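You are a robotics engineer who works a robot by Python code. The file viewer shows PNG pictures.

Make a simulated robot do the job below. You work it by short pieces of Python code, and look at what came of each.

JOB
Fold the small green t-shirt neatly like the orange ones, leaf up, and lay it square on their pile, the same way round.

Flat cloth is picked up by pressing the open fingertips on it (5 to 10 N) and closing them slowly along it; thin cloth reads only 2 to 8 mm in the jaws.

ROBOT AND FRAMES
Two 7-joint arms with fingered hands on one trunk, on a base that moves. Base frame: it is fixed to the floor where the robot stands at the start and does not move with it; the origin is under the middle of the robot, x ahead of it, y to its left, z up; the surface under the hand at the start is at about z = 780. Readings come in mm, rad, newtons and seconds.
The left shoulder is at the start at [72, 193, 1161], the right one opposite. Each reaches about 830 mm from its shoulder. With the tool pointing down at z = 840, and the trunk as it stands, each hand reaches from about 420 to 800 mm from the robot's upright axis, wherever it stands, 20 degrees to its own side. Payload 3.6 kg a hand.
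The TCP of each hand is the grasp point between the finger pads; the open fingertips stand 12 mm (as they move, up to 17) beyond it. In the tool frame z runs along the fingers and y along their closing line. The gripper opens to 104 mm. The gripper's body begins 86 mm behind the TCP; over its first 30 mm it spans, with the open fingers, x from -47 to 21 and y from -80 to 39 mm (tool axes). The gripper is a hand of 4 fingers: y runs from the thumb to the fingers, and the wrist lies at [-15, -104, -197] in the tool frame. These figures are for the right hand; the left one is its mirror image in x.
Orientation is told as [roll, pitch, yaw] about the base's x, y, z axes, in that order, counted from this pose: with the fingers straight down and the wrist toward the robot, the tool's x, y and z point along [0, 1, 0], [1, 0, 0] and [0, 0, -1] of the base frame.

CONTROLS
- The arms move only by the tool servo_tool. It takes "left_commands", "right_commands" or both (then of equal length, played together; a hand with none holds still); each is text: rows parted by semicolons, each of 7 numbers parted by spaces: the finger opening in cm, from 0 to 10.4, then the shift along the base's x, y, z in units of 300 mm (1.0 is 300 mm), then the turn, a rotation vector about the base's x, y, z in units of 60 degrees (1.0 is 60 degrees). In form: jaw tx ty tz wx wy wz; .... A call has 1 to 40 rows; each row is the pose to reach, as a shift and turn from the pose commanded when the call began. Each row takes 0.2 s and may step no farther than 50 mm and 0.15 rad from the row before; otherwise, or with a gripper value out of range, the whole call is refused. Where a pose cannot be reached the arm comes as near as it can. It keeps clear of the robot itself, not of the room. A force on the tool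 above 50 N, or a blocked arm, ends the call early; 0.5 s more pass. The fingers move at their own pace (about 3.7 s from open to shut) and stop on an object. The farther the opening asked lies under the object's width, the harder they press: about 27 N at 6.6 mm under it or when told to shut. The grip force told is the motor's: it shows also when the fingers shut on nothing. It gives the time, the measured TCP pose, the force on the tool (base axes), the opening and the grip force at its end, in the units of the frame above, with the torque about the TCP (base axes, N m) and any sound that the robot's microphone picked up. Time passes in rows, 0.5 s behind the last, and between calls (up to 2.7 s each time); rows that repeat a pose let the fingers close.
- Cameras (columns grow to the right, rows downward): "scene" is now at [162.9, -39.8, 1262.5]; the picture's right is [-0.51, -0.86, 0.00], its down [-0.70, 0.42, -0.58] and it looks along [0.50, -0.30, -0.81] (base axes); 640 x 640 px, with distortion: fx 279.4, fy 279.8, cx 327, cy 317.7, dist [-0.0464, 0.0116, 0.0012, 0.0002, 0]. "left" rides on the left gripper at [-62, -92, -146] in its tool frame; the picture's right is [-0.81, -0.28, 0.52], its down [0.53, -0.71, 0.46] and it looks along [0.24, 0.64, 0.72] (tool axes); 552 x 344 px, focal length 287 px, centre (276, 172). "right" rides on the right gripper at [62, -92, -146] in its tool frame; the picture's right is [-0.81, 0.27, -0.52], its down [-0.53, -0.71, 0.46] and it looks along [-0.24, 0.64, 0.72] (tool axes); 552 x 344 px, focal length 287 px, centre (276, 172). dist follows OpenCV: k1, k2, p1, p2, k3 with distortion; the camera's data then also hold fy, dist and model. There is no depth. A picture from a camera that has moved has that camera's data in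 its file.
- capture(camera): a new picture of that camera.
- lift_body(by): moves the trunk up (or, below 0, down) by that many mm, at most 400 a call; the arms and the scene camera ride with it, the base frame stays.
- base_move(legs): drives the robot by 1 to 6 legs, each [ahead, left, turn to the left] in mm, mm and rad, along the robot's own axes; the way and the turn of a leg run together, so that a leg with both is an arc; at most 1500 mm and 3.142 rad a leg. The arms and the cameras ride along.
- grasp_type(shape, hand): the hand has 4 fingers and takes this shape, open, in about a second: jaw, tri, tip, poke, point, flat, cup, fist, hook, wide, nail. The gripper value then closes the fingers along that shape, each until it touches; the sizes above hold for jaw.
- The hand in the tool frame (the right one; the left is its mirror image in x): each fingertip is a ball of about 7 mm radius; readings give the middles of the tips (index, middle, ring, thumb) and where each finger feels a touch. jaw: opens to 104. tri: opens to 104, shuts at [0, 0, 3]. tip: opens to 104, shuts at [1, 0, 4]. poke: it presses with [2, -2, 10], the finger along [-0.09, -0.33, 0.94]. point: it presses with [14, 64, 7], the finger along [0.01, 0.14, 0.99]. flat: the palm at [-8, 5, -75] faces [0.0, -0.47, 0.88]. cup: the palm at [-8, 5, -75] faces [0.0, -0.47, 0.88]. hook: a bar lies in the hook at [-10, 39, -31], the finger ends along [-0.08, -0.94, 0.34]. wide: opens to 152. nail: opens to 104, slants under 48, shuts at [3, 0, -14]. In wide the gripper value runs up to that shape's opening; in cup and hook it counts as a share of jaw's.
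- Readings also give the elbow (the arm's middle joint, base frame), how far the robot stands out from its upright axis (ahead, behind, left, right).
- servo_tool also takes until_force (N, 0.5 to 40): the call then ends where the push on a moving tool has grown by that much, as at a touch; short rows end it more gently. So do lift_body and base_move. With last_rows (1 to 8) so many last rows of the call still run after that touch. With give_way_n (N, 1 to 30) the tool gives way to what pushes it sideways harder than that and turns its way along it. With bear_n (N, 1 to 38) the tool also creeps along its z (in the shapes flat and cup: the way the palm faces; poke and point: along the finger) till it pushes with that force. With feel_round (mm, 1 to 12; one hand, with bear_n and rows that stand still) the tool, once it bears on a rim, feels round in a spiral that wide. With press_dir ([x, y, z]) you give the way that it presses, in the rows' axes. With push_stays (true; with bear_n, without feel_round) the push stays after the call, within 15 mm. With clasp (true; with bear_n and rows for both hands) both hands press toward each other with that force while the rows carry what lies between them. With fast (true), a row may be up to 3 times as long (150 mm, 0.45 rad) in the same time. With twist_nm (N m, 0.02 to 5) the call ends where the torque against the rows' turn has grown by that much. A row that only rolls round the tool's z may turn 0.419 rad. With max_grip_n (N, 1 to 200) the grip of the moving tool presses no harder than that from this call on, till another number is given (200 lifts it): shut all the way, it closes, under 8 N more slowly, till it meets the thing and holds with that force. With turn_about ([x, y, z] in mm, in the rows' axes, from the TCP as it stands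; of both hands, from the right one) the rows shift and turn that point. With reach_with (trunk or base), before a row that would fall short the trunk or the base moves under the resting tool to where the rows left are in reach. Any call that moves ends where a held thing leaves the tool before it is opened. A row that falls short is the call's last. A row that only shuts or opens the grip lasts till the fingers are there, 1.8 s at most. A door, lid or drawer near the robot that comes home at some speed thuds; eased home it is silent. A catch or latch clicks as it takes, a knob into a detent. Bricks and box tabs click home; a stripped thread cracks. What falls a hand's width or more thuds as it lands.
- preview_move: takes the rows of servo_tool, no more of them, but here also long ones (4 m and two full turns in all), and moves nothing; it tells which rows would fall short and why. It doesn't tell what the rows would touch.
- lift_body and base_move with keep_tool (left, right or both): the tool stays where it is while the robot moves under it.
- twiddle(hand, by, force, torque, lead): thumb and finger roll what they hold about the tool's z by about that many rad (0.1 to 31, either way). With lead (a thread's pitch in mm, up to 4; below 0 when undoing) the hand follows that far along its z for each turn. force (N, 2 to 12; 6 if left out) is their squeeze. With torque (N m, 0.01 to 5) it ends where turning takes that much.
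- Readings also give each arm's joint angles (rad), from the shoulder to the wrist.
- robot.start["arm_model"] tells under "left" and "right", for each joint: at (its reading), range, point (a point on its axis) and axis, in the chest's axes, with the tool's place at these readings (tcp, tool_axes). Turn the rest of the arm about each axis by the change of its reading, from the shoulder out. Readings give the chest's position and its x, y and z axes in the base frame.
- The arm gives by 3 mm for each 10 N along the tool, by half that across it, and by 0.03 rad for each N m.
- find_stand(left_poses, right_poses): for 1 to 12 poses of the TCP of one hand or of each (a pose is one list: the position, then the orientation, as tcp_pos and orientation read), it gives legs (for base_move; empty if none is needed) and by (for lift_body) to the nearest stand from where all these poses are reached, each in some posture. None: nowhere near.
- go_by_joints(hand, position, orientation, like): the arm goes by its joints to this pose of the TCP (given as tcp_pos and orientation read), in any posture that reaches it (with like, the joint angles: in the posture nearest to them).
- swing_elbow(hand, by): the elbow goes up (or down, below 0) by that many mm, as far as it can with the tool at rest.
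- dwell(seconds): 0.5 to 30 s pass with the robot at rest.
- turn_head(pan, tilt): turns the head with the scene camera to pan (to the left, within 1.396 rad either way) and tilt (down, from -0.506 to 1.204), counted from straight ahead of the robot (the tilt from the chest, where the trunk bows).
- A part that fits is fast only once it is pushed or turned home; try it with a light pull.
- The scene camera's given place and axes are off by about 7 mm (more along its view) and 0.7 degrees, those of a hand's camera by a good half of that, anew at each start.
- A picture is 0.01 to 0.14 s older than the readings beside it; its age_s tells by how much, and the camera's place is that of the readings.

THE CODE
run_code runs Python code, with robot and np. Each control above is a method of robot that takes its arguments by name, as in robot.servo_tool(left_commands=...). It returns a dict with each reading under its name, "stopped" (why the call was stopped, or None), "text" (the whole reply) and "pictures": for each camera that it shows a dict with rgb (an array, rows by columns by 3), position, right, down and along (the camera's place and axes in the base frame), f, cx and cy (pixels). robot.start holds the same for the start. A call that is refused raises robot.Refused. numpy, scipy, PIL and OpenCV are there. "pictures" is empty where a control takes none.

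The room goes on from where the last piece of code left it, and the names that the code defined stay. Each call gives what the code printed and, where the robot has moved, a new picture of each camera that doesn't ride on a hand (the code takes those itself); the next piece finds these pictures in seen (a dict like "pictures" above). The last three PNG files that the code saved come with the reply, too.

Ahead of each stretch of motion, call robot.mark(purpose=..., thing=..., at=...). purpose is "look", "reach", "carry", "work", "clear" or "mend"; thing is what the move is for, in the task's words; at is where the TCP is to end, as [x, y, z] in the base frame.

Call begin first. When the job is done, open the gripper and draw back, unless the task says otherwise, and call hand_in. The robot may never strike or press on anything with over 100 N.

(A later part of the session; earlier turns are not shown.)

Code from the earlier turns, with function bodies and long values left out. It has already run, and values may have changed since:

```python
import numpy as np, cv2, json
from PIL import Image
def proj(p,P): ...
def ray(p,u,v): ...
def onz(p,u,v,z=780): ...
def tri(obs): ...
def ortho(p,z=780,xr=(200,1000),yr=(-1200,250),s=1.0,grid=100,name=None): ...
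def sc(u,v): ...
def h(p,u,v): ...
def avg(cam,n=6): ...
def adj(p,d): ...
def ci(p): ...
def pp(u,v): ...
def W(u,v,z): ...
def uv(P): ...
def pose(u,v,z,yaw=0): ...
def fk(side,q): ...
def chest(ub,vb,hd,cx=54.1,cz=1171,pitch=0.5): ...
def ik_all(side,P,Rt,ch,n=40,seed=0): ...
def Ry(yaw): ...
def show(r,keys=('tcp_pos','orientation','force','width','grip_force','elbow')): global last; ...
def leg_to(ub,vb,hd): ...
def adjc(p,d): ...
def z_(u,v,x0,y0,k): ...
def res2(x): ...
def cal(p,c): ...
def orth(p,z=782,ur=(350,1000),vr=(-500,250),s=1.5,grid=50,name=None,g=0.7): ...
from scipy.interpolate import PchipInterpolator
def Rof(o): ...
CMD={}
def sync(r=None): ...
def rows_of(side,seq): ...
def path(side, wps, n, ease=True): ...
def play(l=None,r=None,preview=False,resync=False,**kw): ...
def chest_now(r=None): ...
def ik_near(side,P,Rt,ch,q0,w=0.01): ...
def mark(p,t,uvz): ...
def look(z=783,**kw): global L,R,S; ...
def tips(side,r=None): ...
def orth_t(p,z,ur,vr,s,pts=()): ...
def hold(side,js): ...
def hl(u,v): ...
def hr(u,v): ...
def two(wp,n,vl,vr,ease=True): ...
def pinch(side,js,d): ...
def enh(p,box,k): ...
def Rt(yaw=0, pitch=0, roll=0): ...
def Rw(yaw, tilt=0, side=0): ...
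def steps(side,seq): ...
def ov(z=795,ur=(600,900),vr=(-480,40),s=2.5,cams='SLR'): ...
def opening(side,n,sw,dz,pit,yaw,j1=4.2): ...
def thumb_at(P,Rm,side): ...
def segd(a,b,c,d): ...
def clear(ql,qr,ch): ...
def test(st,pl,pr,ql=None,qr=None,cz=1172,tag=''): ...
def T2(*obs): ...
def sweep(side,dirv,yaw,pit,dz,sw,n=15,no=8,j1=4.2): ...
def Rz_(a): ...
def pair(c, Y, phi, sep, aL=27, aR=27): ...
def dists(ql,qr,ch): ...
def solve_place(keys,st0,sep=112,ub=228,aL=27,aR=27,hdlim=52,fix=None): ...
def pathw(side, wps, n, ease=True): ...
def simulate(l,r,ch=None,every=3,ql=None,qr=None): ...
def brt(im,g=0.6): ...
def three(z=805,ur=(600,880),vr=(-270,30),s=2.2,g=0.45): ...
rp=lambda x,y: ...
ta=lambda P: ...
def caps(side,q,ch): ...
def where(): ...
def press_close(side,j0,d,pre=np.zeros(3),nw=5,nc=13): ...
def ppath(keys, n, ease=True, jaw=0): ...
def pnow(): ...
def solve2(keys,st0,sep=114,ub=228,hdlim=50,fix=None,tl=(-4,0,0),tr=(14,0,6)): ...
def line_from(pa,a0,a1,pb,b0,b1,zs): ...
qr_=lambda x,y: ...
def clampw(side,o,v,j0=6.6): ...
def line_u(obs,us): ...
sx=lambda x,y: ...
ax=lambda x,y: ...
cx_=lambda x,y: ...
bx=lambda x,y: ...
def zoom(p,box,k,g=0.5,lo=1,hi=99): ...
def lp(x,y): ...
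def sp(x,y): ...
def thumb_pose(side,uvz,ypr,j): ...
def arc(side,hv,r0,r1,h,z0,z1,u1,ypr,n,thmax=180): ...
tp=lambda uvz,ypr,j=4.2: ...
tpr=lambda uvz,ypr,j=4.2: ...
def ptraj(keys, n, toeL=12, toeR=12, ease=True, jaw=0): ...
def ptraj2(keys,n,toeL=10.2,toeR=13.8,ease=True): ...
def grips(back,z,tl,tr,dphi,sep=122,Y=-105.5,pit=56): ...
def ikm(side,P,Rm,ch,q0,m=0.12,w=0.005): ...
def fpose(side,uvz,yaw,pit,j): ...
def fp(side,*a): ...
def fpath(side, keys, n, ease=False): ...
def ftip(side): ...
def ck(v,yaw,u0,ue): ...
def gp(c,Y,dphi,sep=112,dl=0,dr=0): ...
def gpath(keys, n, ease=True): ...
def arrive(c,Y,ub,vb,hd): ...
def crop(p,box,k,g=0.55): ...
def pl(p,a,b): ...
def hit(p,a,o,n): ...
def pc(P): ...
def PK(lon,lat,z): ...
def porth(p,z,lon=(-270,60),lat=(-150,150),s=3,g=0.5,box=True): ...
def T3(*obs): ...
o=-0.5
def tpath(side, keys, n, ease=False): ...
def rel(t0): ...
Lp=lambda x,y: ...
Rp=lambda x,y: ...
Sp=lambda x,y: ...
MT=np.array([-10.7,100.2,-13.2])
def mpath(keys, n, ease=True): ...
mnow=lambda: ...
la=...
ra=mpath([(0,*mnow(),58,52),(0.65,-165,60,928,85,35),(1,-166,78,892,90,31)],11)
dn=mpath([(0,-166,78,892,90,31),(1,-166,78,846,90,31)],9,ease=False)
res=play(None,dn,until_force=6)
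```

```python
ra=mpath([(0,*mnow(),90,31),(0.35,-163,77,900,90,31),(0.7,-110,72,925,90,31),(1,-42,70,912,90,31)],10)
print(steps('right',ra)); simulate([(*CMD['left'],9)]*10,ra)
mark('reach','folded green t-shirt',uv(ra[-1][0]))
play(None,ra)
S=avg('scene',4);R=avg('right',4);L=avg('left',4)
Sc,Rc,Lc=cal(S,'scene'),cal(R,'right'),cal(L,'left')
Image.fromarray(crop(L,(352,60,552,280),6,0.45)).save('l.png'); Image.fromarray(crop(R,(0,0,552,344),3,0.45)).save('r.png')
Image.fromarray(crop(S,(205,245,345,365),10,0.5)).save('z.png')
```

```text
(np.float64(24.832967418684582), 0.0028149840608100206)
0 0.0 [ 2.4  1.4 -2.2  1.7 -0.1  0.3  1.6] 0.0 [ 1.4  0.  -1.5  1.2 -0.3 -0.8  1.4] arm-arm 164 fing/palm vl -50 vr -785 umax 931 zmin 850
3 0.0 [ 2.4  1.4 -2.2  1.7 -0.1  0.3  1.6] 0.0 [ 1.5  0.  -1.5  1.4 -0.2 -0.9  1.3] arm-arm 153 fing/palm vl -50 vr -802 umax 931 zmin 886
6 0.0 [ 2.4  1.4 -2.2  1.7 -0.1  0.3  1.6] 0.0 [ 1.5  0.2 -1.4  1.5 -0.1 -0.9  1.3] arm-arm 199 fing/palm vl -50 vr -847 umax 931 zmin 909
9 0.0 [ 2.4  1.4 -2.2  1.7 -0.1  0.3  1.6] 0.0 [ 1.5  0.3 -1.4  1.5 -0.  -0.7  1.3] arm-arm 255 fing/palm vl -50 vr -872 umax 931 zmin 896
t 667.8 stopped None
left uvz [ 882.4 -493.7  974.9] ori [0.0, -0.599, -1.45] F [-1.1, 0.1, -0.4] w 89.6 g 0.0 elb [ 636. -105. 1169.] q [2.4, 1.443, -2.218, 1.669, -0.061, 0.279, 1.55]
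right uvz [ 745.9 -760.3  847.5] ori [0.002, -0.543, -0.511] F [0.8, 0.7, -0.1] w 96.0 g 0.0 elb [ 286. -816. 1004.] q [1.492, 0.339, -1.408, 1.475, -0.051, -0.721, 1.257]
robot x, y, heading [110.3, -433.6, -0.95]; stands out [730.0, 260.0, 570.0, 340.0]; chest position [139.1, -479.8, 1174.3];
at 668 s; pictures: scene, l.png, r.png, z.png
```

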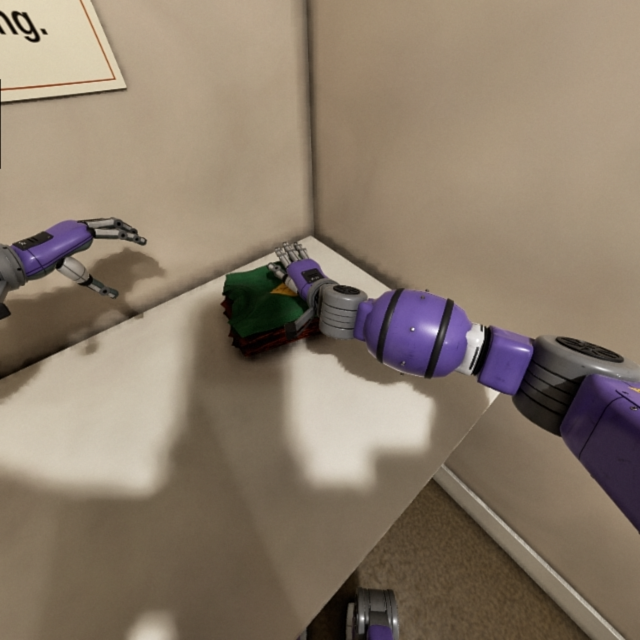

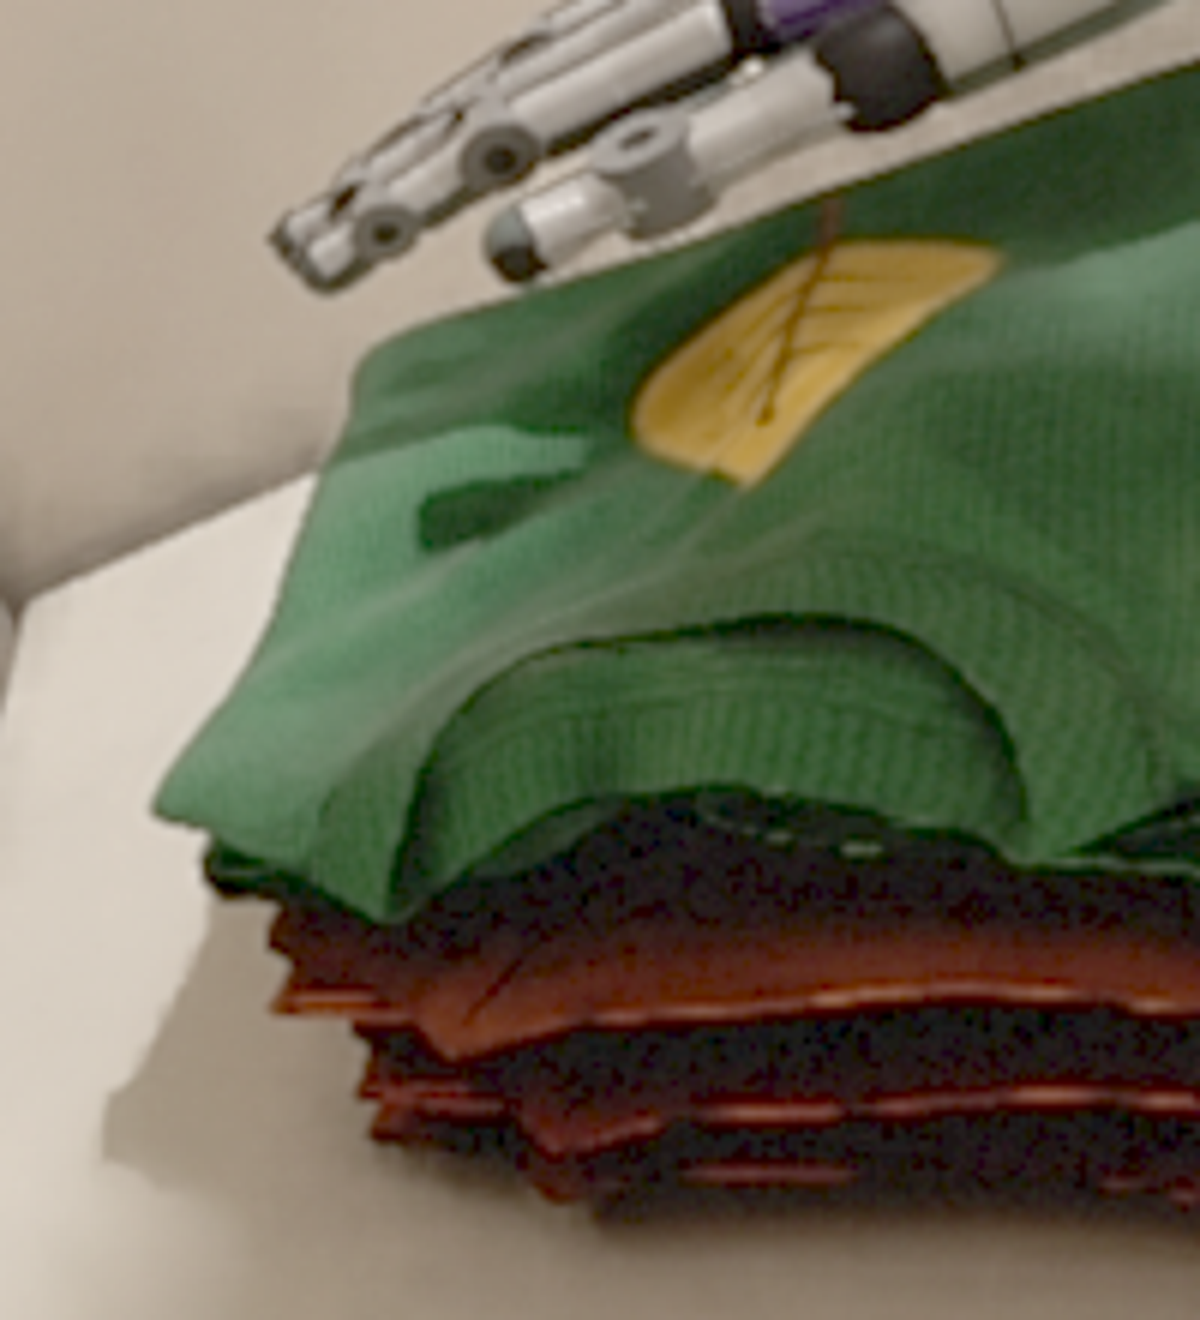

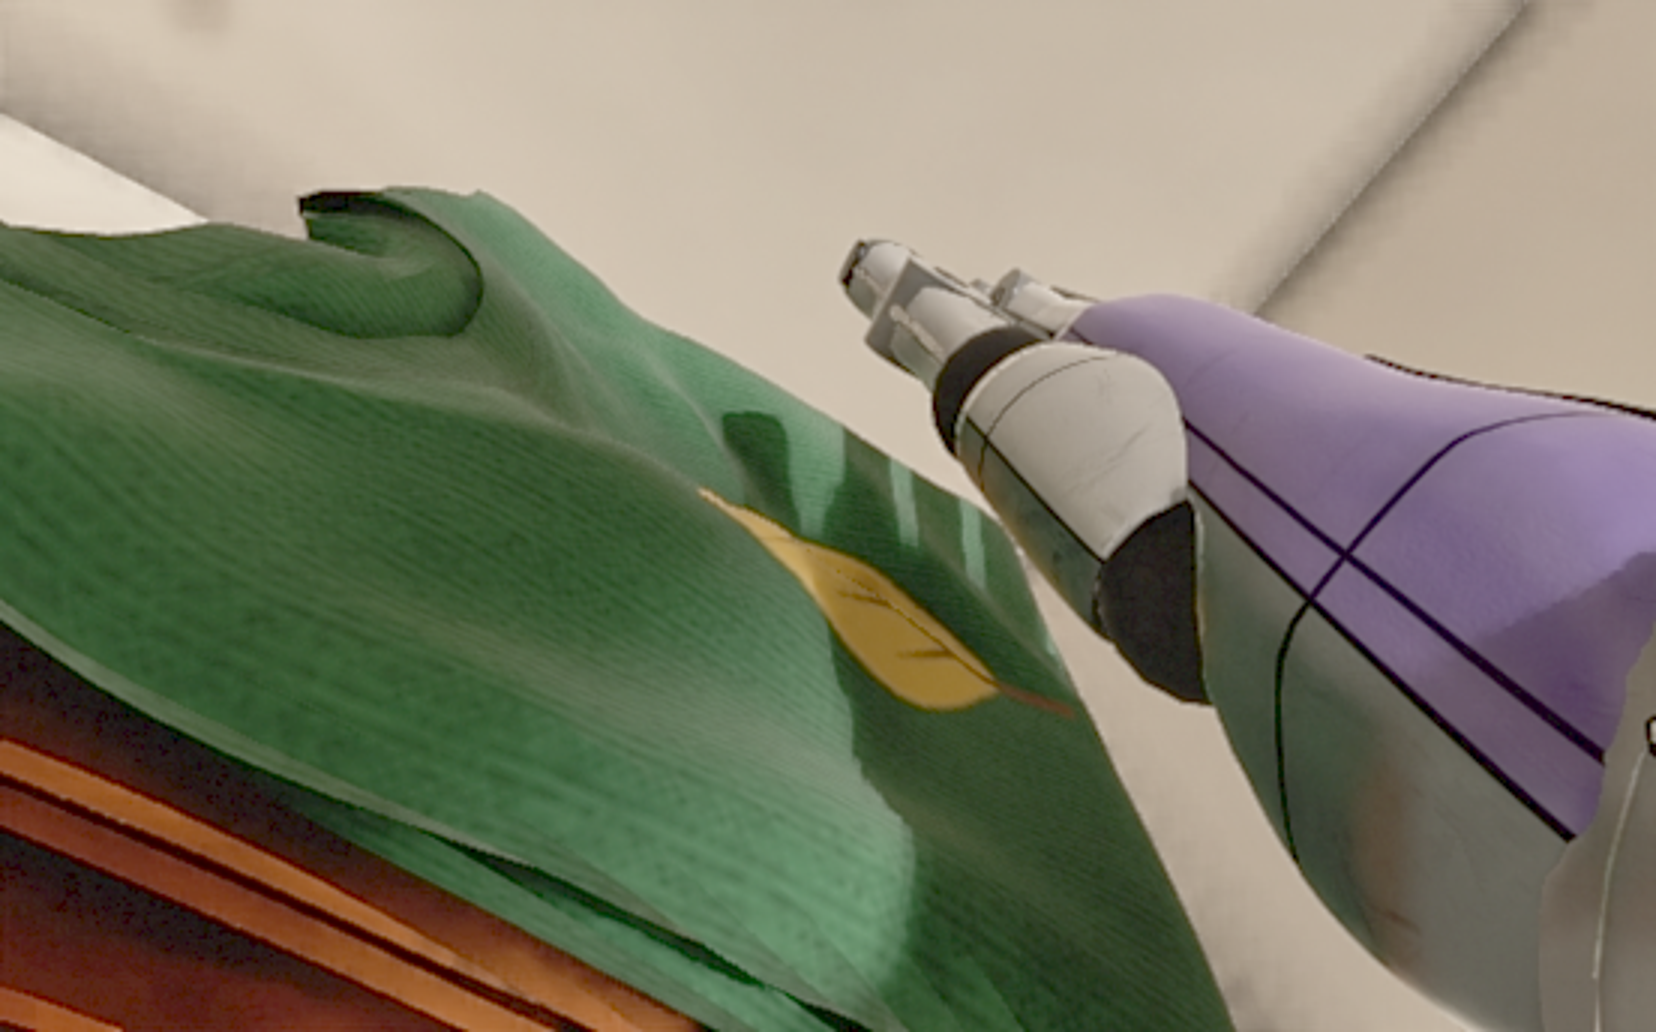

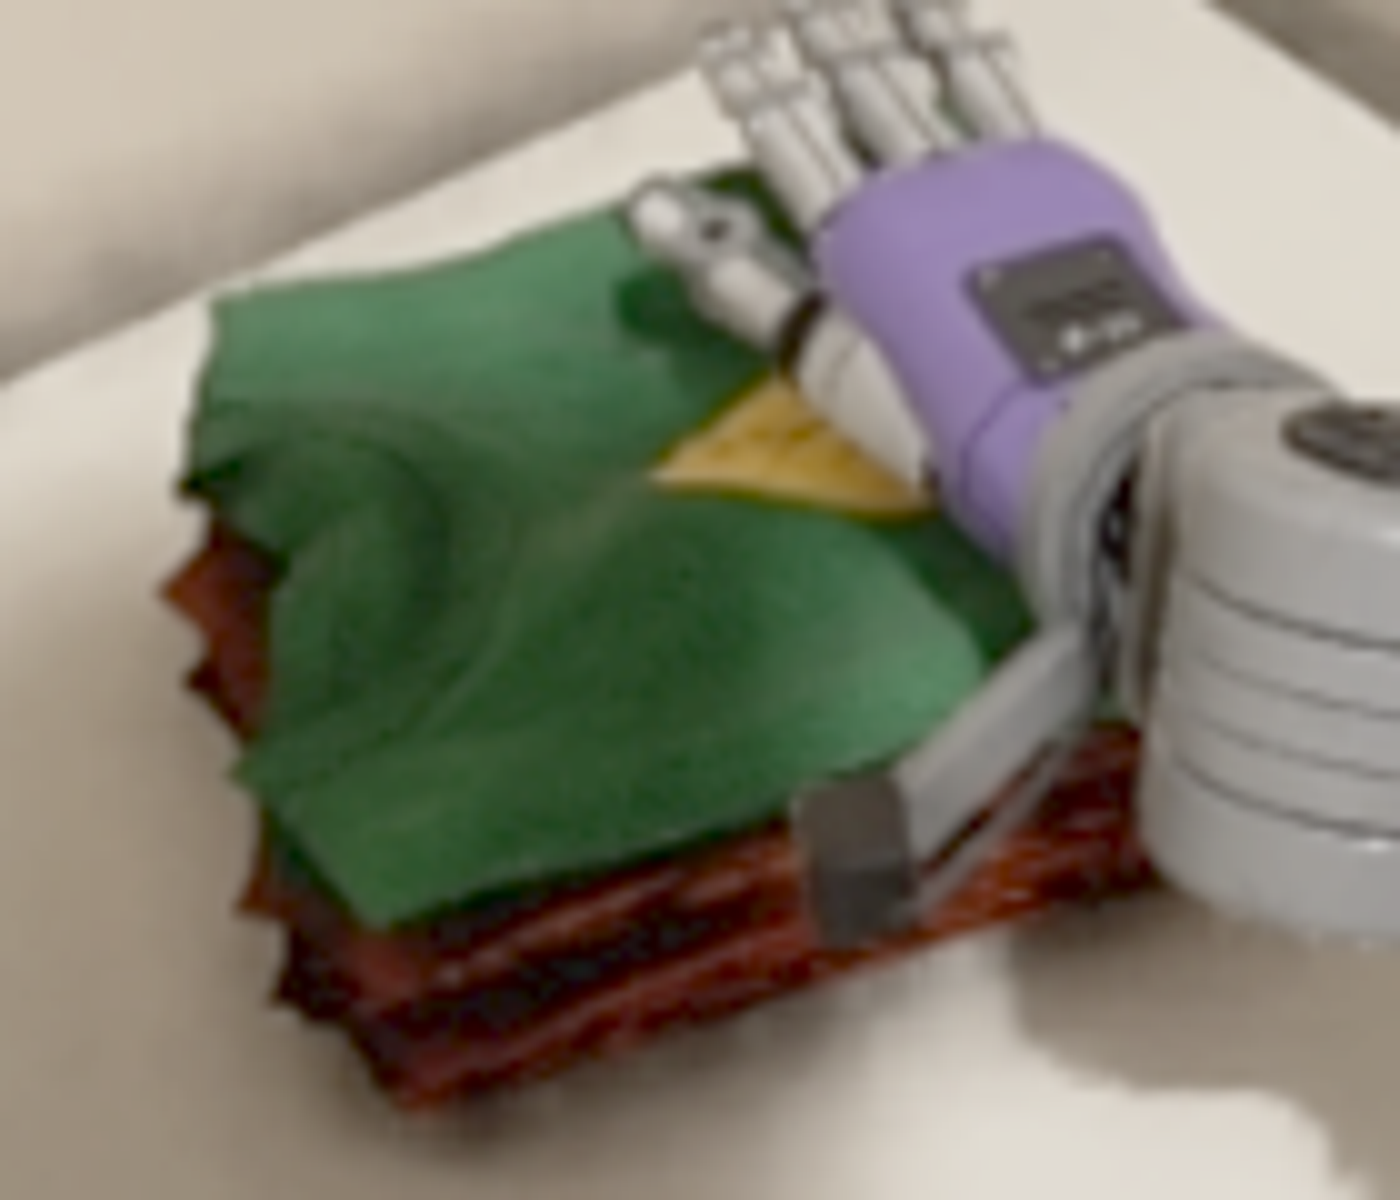

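```python
dn=mpath([(0,*mnow(),90,31),(0.35,-34,74,888,90,31),(1,-34,75,852,90,31)],11,ease=False)
mark('work','folded green t-shirt',uv(dn[-1][0]))
res=play(None,dn,until_force=7); sync(res); print(mnow()); look()
```

```text
t 671.0 stopped stopped in row 11 (right hand): the force on the tool changed by as much as was asked; the commanded pose now lies on the row's line, as far along as the tool got
left uvz [ 882.  -493.4  975. ] ori [0.0, -0.6, -1.45] F [-0.9, 0.2, -0.1] w 89.6 g 0.1 elb [ 636. -105. 1169.] q [2.4, 1.443, -2.218, 1.669, -0.059, 0.279, 1.548]
right uvz [ 748.6 -767.7  796.9] ori [0.005, -0.541, -0.513] F [0.8, 0.3, 3.2] w 96.0 g 0.1 elb [ 287. -796.  981.] q [1.407, 0.29, -1.393, 1.311, -0.185, -0.593, 1.325]
robot x, y, heading [110.3, -433.6, -0.95]; stands out [740.0, 260.0, 570.0, 320.0]; chest position [138.8, -479.5, 1174.3]; 
[-34.4  74.4 859.8]
at 671 s; pictures: scene, h.png, s.png
```

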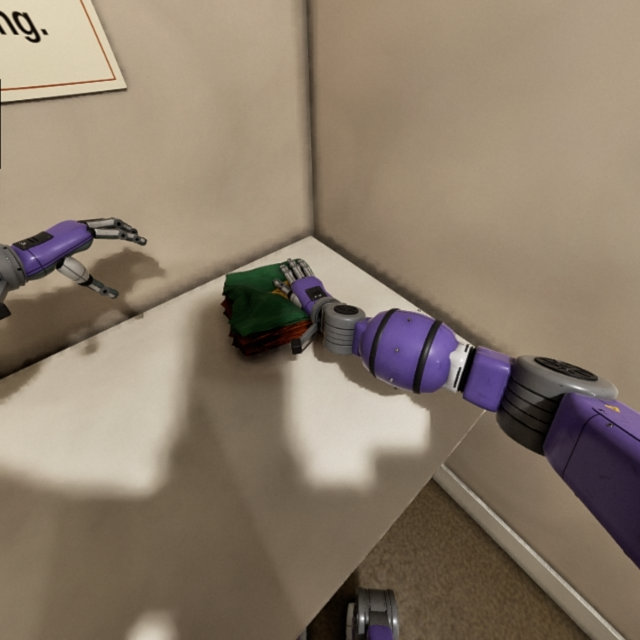

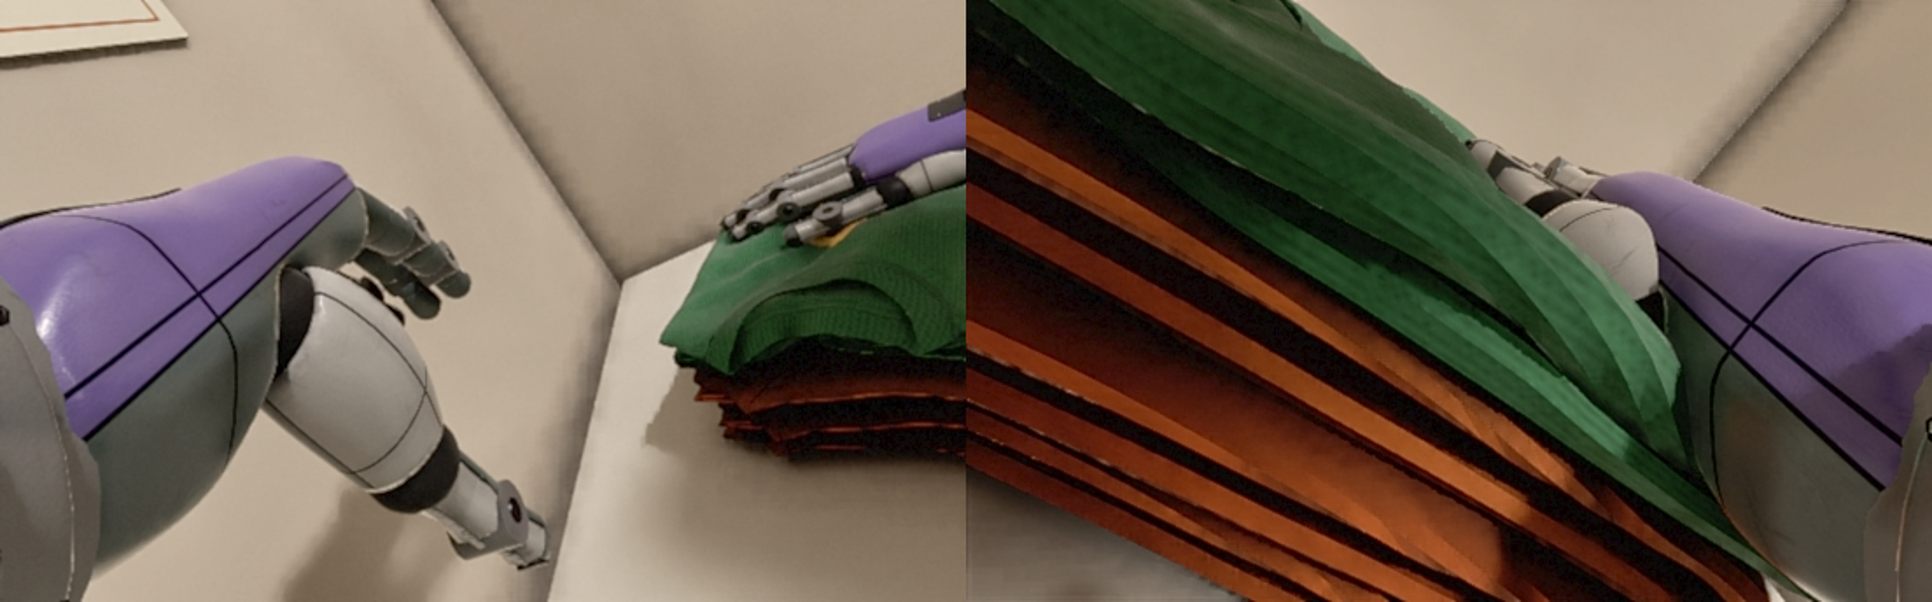

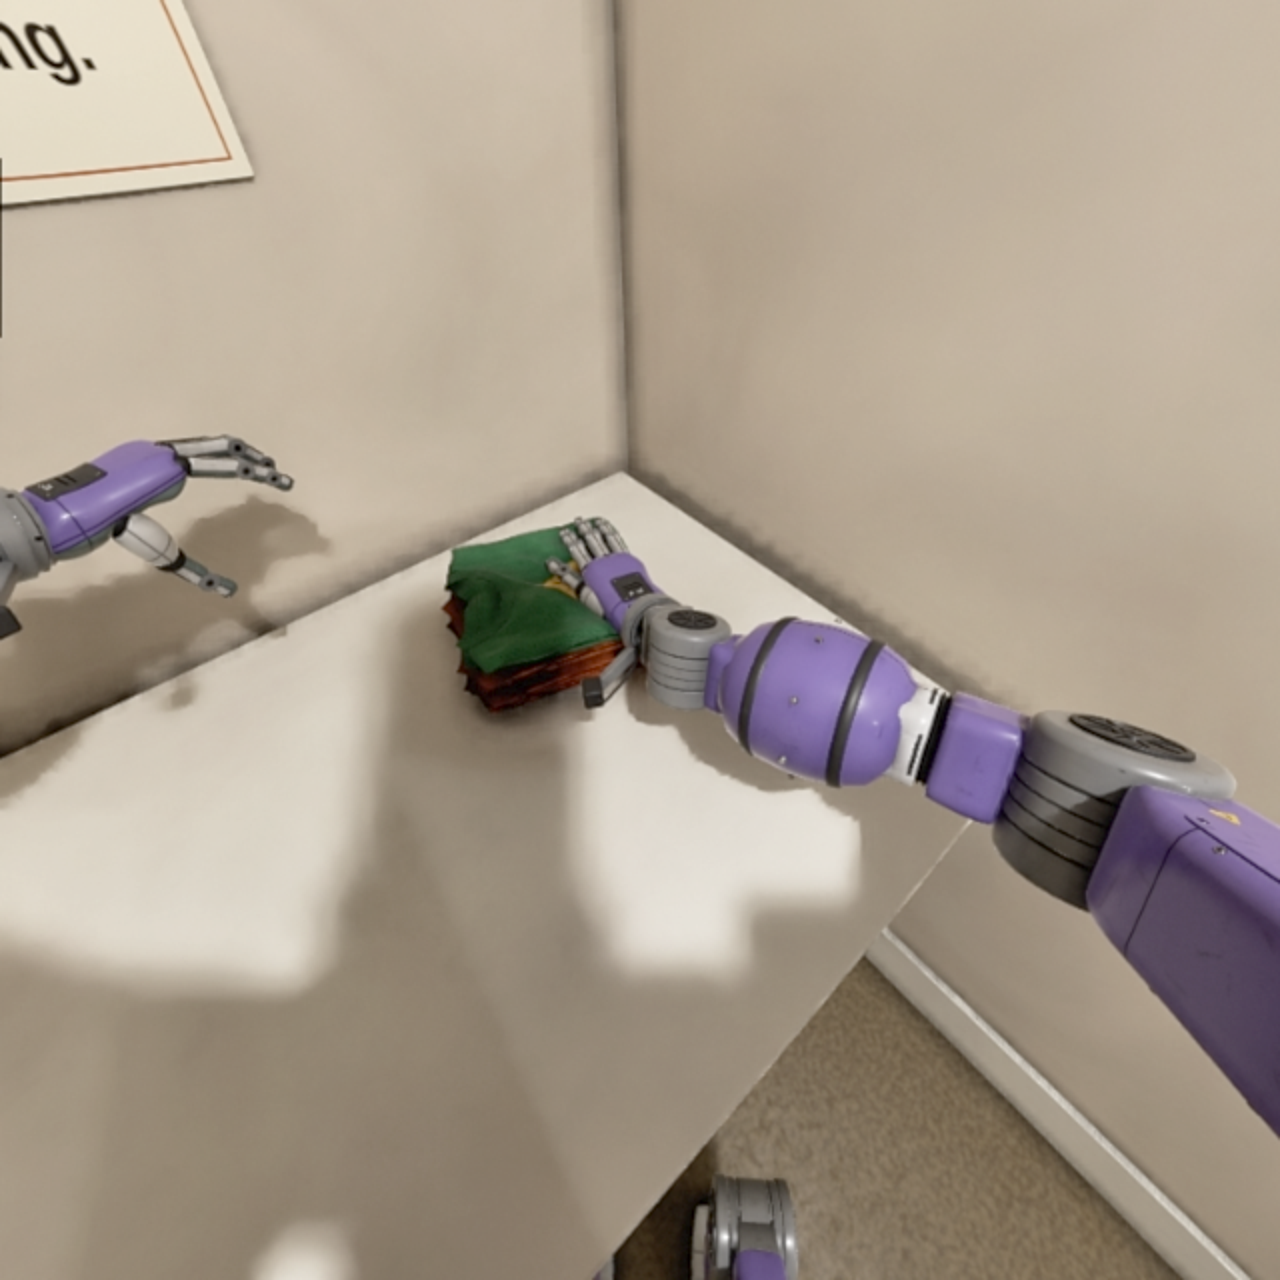

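```python
ra=mpath([(0,*mnow(),90,31),(0.25,-34,70,905,90,31),(0.6,-20,-20,965,90,27),(1,-5,-150,985,90,18)],13)
print(steps('right',ra)); simulate([(*CMD['left'],9)]*13,ra); play(None,ra,preview=True)
print(pc(ra[-1][0]),uv(ra[-1][0]))
```

```text
(np.float64(37.81597779441442), 0.03218999398371013)
0 0.0 [ 2.4  1.4 -2.2  1.7 -0.1  0.3  1.5] 0.0 [ 1.4  0.3 -1.4  1.3 -0.2 -0.6  1.3] arm-arm 272 fing/palm vl -50 vr -855 umax 931 zmin 852
3 0.0 [ 2.4  1.4 -2.2  1.7 -0.1  0.3  1.5] 0.0 [ 1.5  0.4 -1.4  1.5 -0.  -0.7  1.3] arm-arm 264 fing/palm vl -50 vr -873 umax 931 zmin 892
6 0.0 [ 2.4  1.4 -2.2  1.7 -0.1  0.3  1.5] 0.0 [ 1.6  0.6 -1.4  1.9  0.1 -0.9  1.2] arm-arm 289 upper/upper vl -50 vr -916 umax 931 zmin 956
9 0.0 [ 2.4  1.4 -2.2  1.7 -0.1  0.3  1.5] 0.0 [ 1.6  0.8 -1.4  2.3  0.3 -1.1  1.2] arm-arm 289 upper/upper vl -50 vr -938 umax 931 zmin 995
12 0.0 [ 2.4  1.4 -2.2  1.7 -0.1  0.3  1.5] 0.0 [ 1.6  0.9 -1.4  2.5  0.4 -1.2  1.2] arm-arm 284 upper/cam vl -50 vr -947 umax 931 zmin 1013
every row is in reach
right fingertips at the last pose, as now bent (base frame): [[401.0, -866.0, 991.0], [399.0, -892.0, 991.0], [380.0, -907.0, 992.0], [377.0, -819.0, 1001.0]]
[ -15.7 -241.2  941.5] [ 512.752 -732.909  941.483]
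at 671 s; pictures: scene
```

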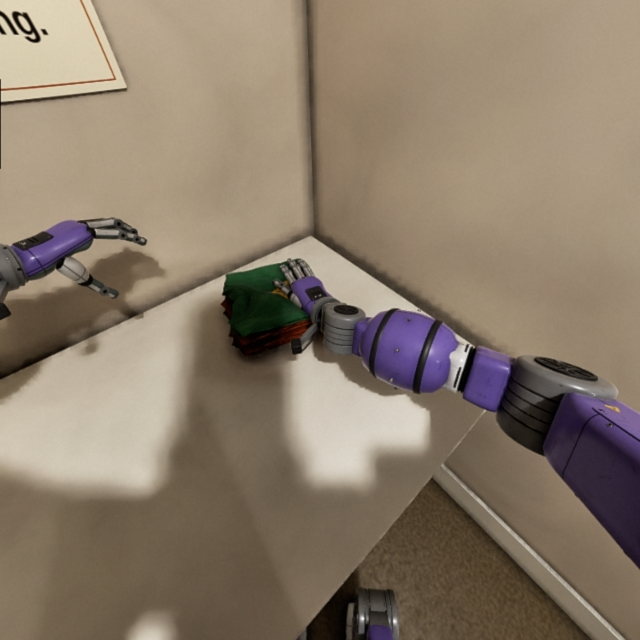

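```python
ra=mpath([(0,*mnow(),90,31),(0.27,-34,70,905,90,31),(0.62,-20,-10,965,90,27),(1,-5,-115,990,90,20)],12)
mark('clear','folded green t-shirt',uv(ra[-1][0]))
play(None,ra)
S=avg('scene',6);R=avg('right',4);L=avg('left',4)
Sc,Rc,Lc=cal(S,'scene'),cal(R,'right'),cal(L,'left')
Image.fromarray(np.hstack([crop(L,(352,80,552,280),4,0.45),crop(R,(100,144,380,344),4,0.45)])).save('l.png')
Image.fromarray(crop(S,(205,245,345,365),10,0.5)).save('z.png')
Image.fromarray(np.hstack([porth(Sc,845),porth(Sc,862)])).save('o.png')
```

```text
t 673.7 stopped None
left uvz [ 882.2 -493.6  974.9] ori [0.0, -0.6, -1.45] F [-1.3, 0.2, 0.0] w 89.6 g 0.0 elb [ 636. -105. 1169.] q [2.395, 1.443, -2.215, 1.669, -0.054, 0.279, 1.543]
right uvz [ 547.5 -743.8  941.6] ori [-0.007, -0.346, -0.513] F [1.0, 0.5, 0.1] w 96.0 g 0.0 elb [ 156. -890. 1074.] q [1.625, 0.857, -1.382, 2.356, 0.375, -1.185, 1.168]
robot x, y, heading [110.3, -433.6, -0.95]; stands out [640.0, 260.0, 570.0, 480.0]; chest position [138.9, -479.6, 1174.9];
at 674 s; pictures: scene, l.png, z.png, o.png
```

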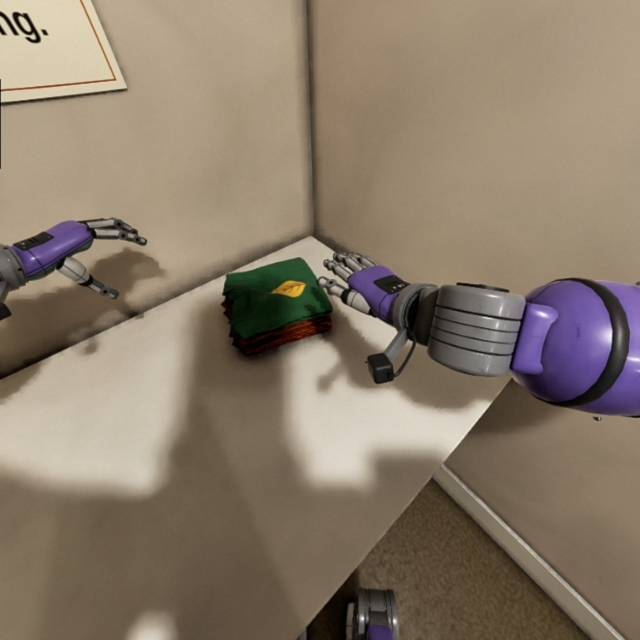

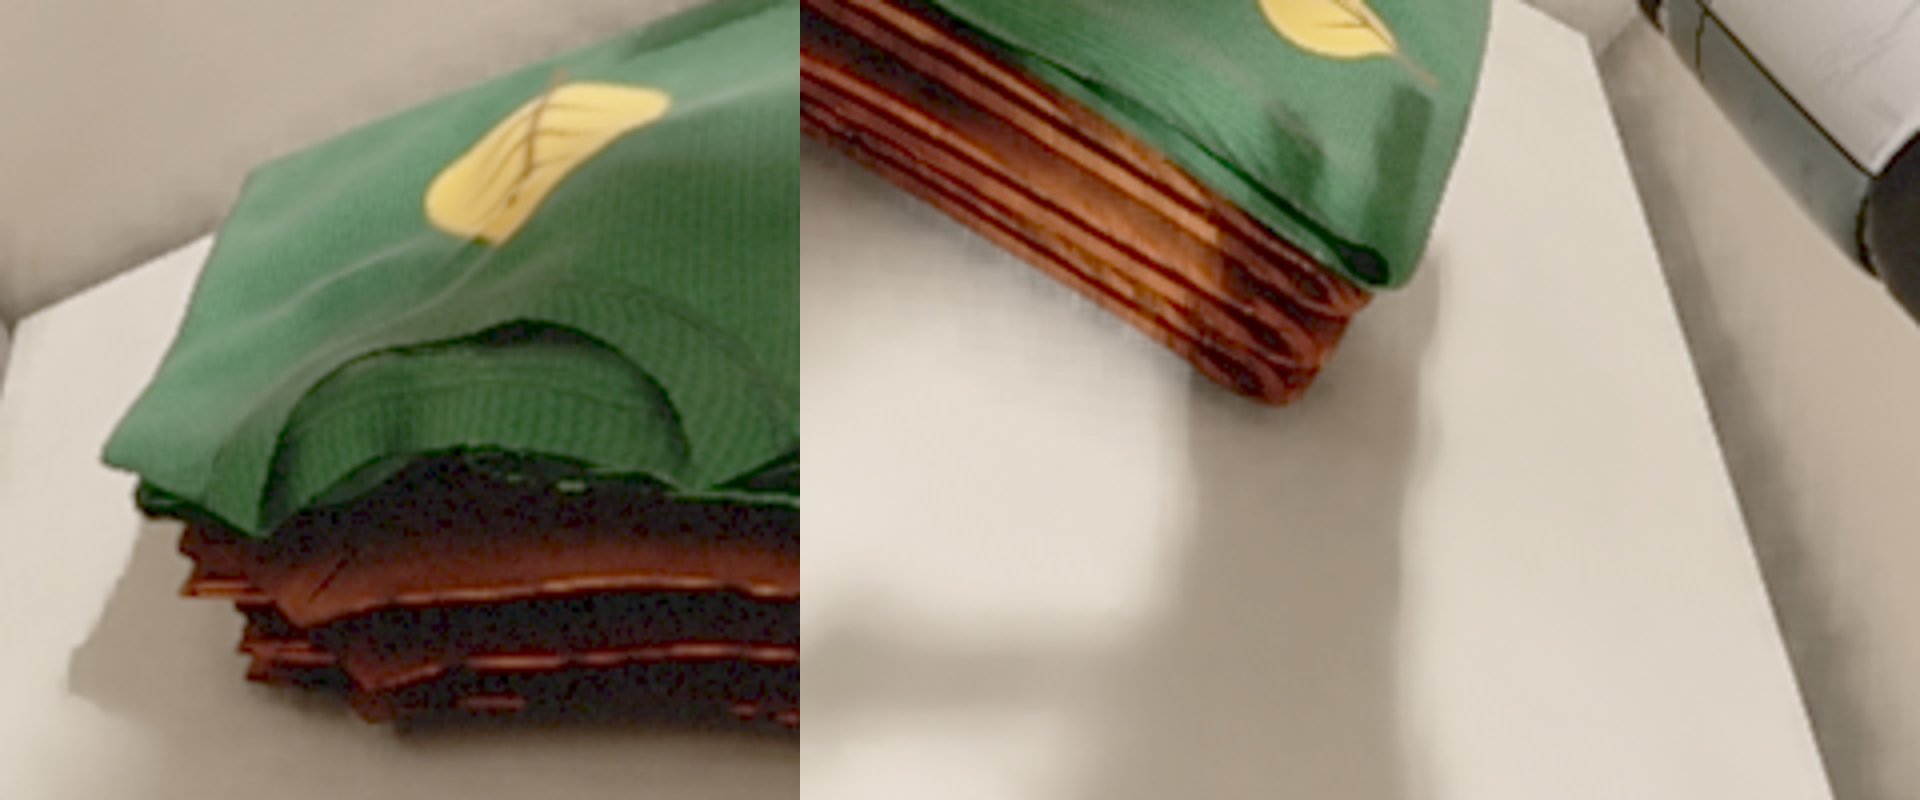

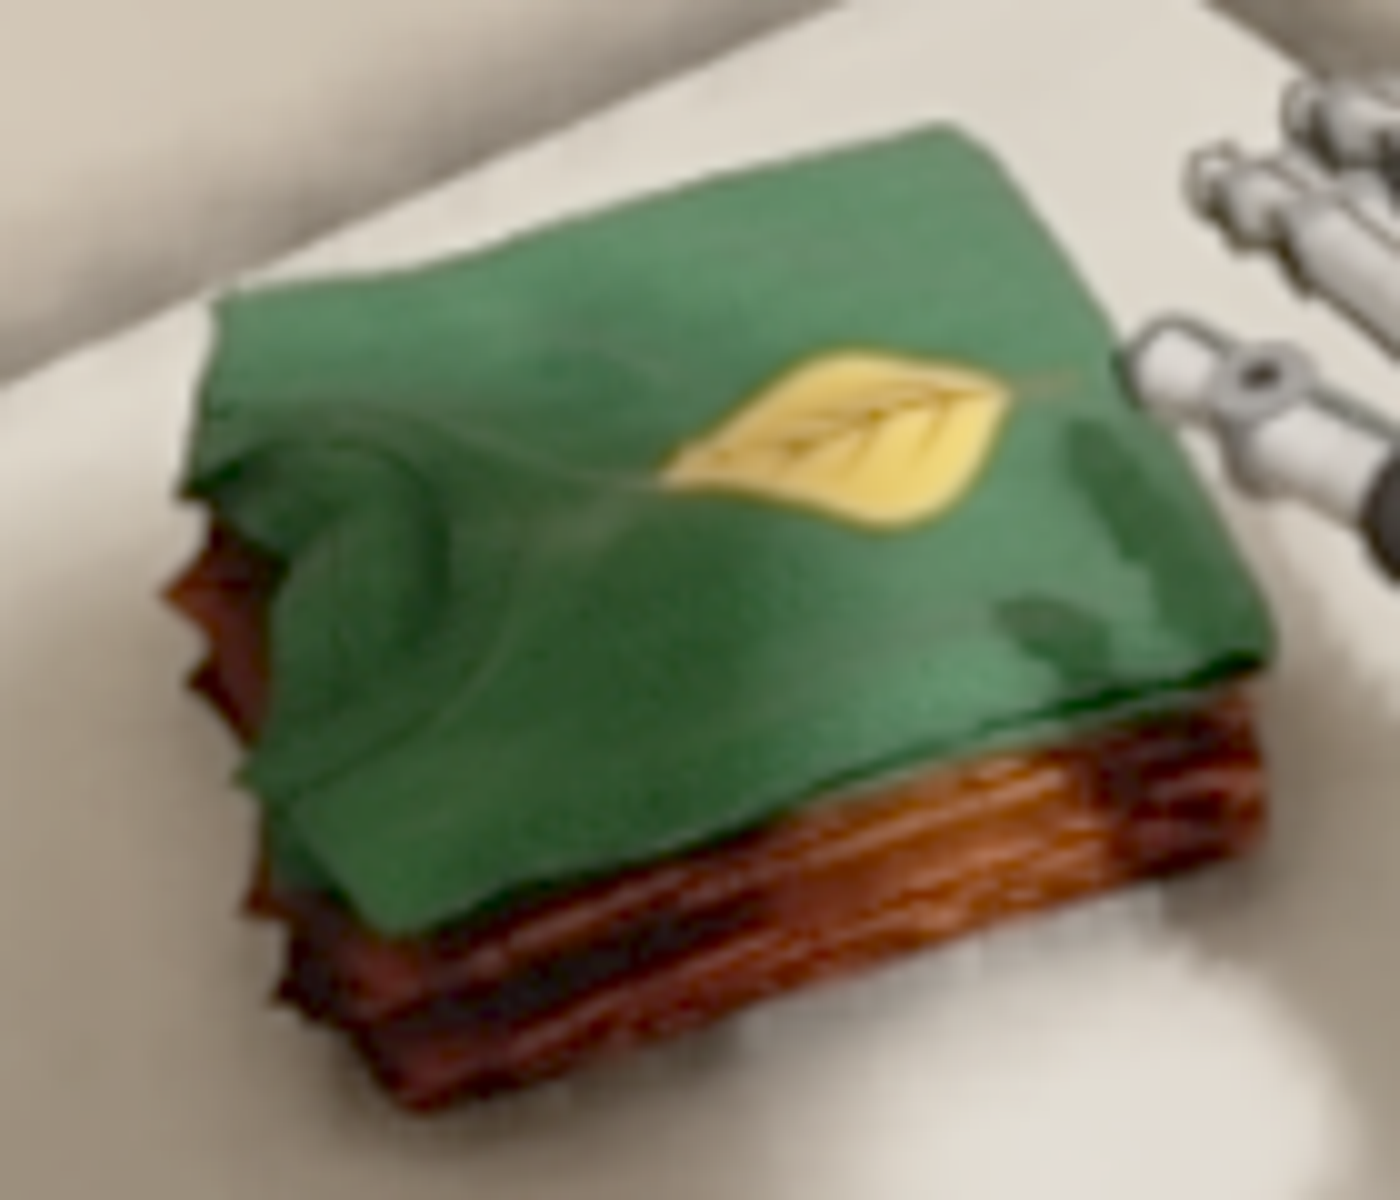

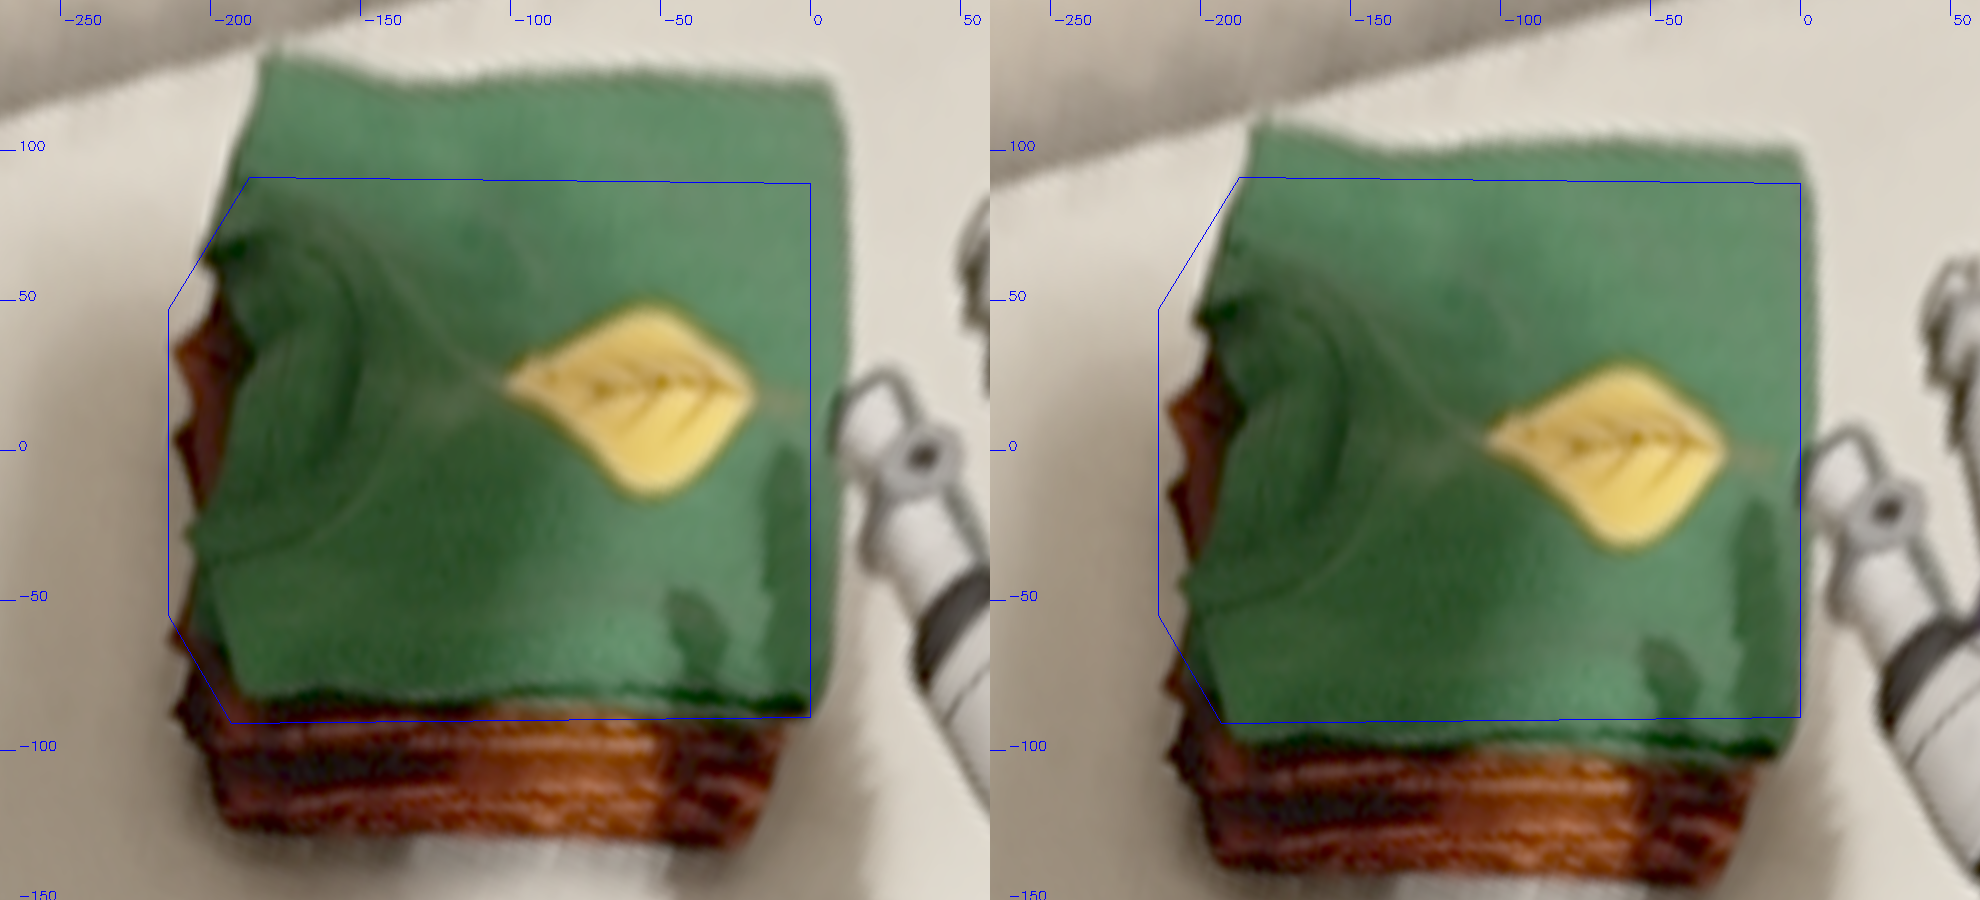

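```python
Lp=lambda x,y:(Lc,352+x/4+o,80+y/4+o); Rp=lambda x,y:(Rc,100+(x-800)/4+o,144+y/4+o); Sp=lambda x,y:(Sc,205+x/10+o,245+y/10+o)
print('far shoulder',T3(Lp(105,455),Sp(218,300)))
print('far neck',T3(Lp(258,535),Sp(180,492)))
print('near neck',T3(Lp(695,487),Sp(238,775)))
print('far fold',T3(Lp(252,172),Sp(945,125)))
print('near fold',T3(Rp(1375,268),Sp(1245,665)))
print('leaf tip',T3(Lp(493,243),Sp(662,485)),'leaf base',T3(Lp(548,97),Sp(1008,392)))
print('orange far neck',T3(Lp(297,625),Sp(165,592)),'orange near fold',T3(Rp(1345,298),Sp(1235,715)))
print('tips',[pc(W(*t)) for s in('left','right') for t in tips(s)])
look()
```

```text
far shoulder (array([-181.4,   89.6,  874.7]), array([0.7, 0.7]))
far neck (array([-202.4,   49.1,  856.4]), array([1.6, 1.6]))
near neck (array([-206.9,  -40.1,  857.6]), array([0.8, 0.8]))
far fold (array([ -5.7,  88.1, 871.5]), array([0.7, 0.7]))
near fold (array([ -8.9, -93.9, 854.7]), array([0., 0.]))
leaf tip (array([-105.1,   -0.8,  866. ]), array([1., 1.])) leaf base (array([-27.6,  -9.4, 869.8]), array([0.2, 0.2]))
orange far neck (array([-212.7,   46.3,  833.6]), array([0.5, 0.5])) orange near fold (array([ -9.5, -91.7, 838. ]), array([0.7, 0.7]))
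tips [array([-305. ,   72.6, 1001. ]), array([-314.7,   86.7, 1000.7]), array([-326.3,   99.3, 1003.5]), array([-379.9,   26.3,  942.8]), array([ -26.9, -122.7,  997. ]), array([  -3.7, -111.3,  996.3]), array([  18.3, -121.7,  996.9]), array([ -55. , -166.9, 1004.6])]
at 674 s; pictures: h.png, s.png
```

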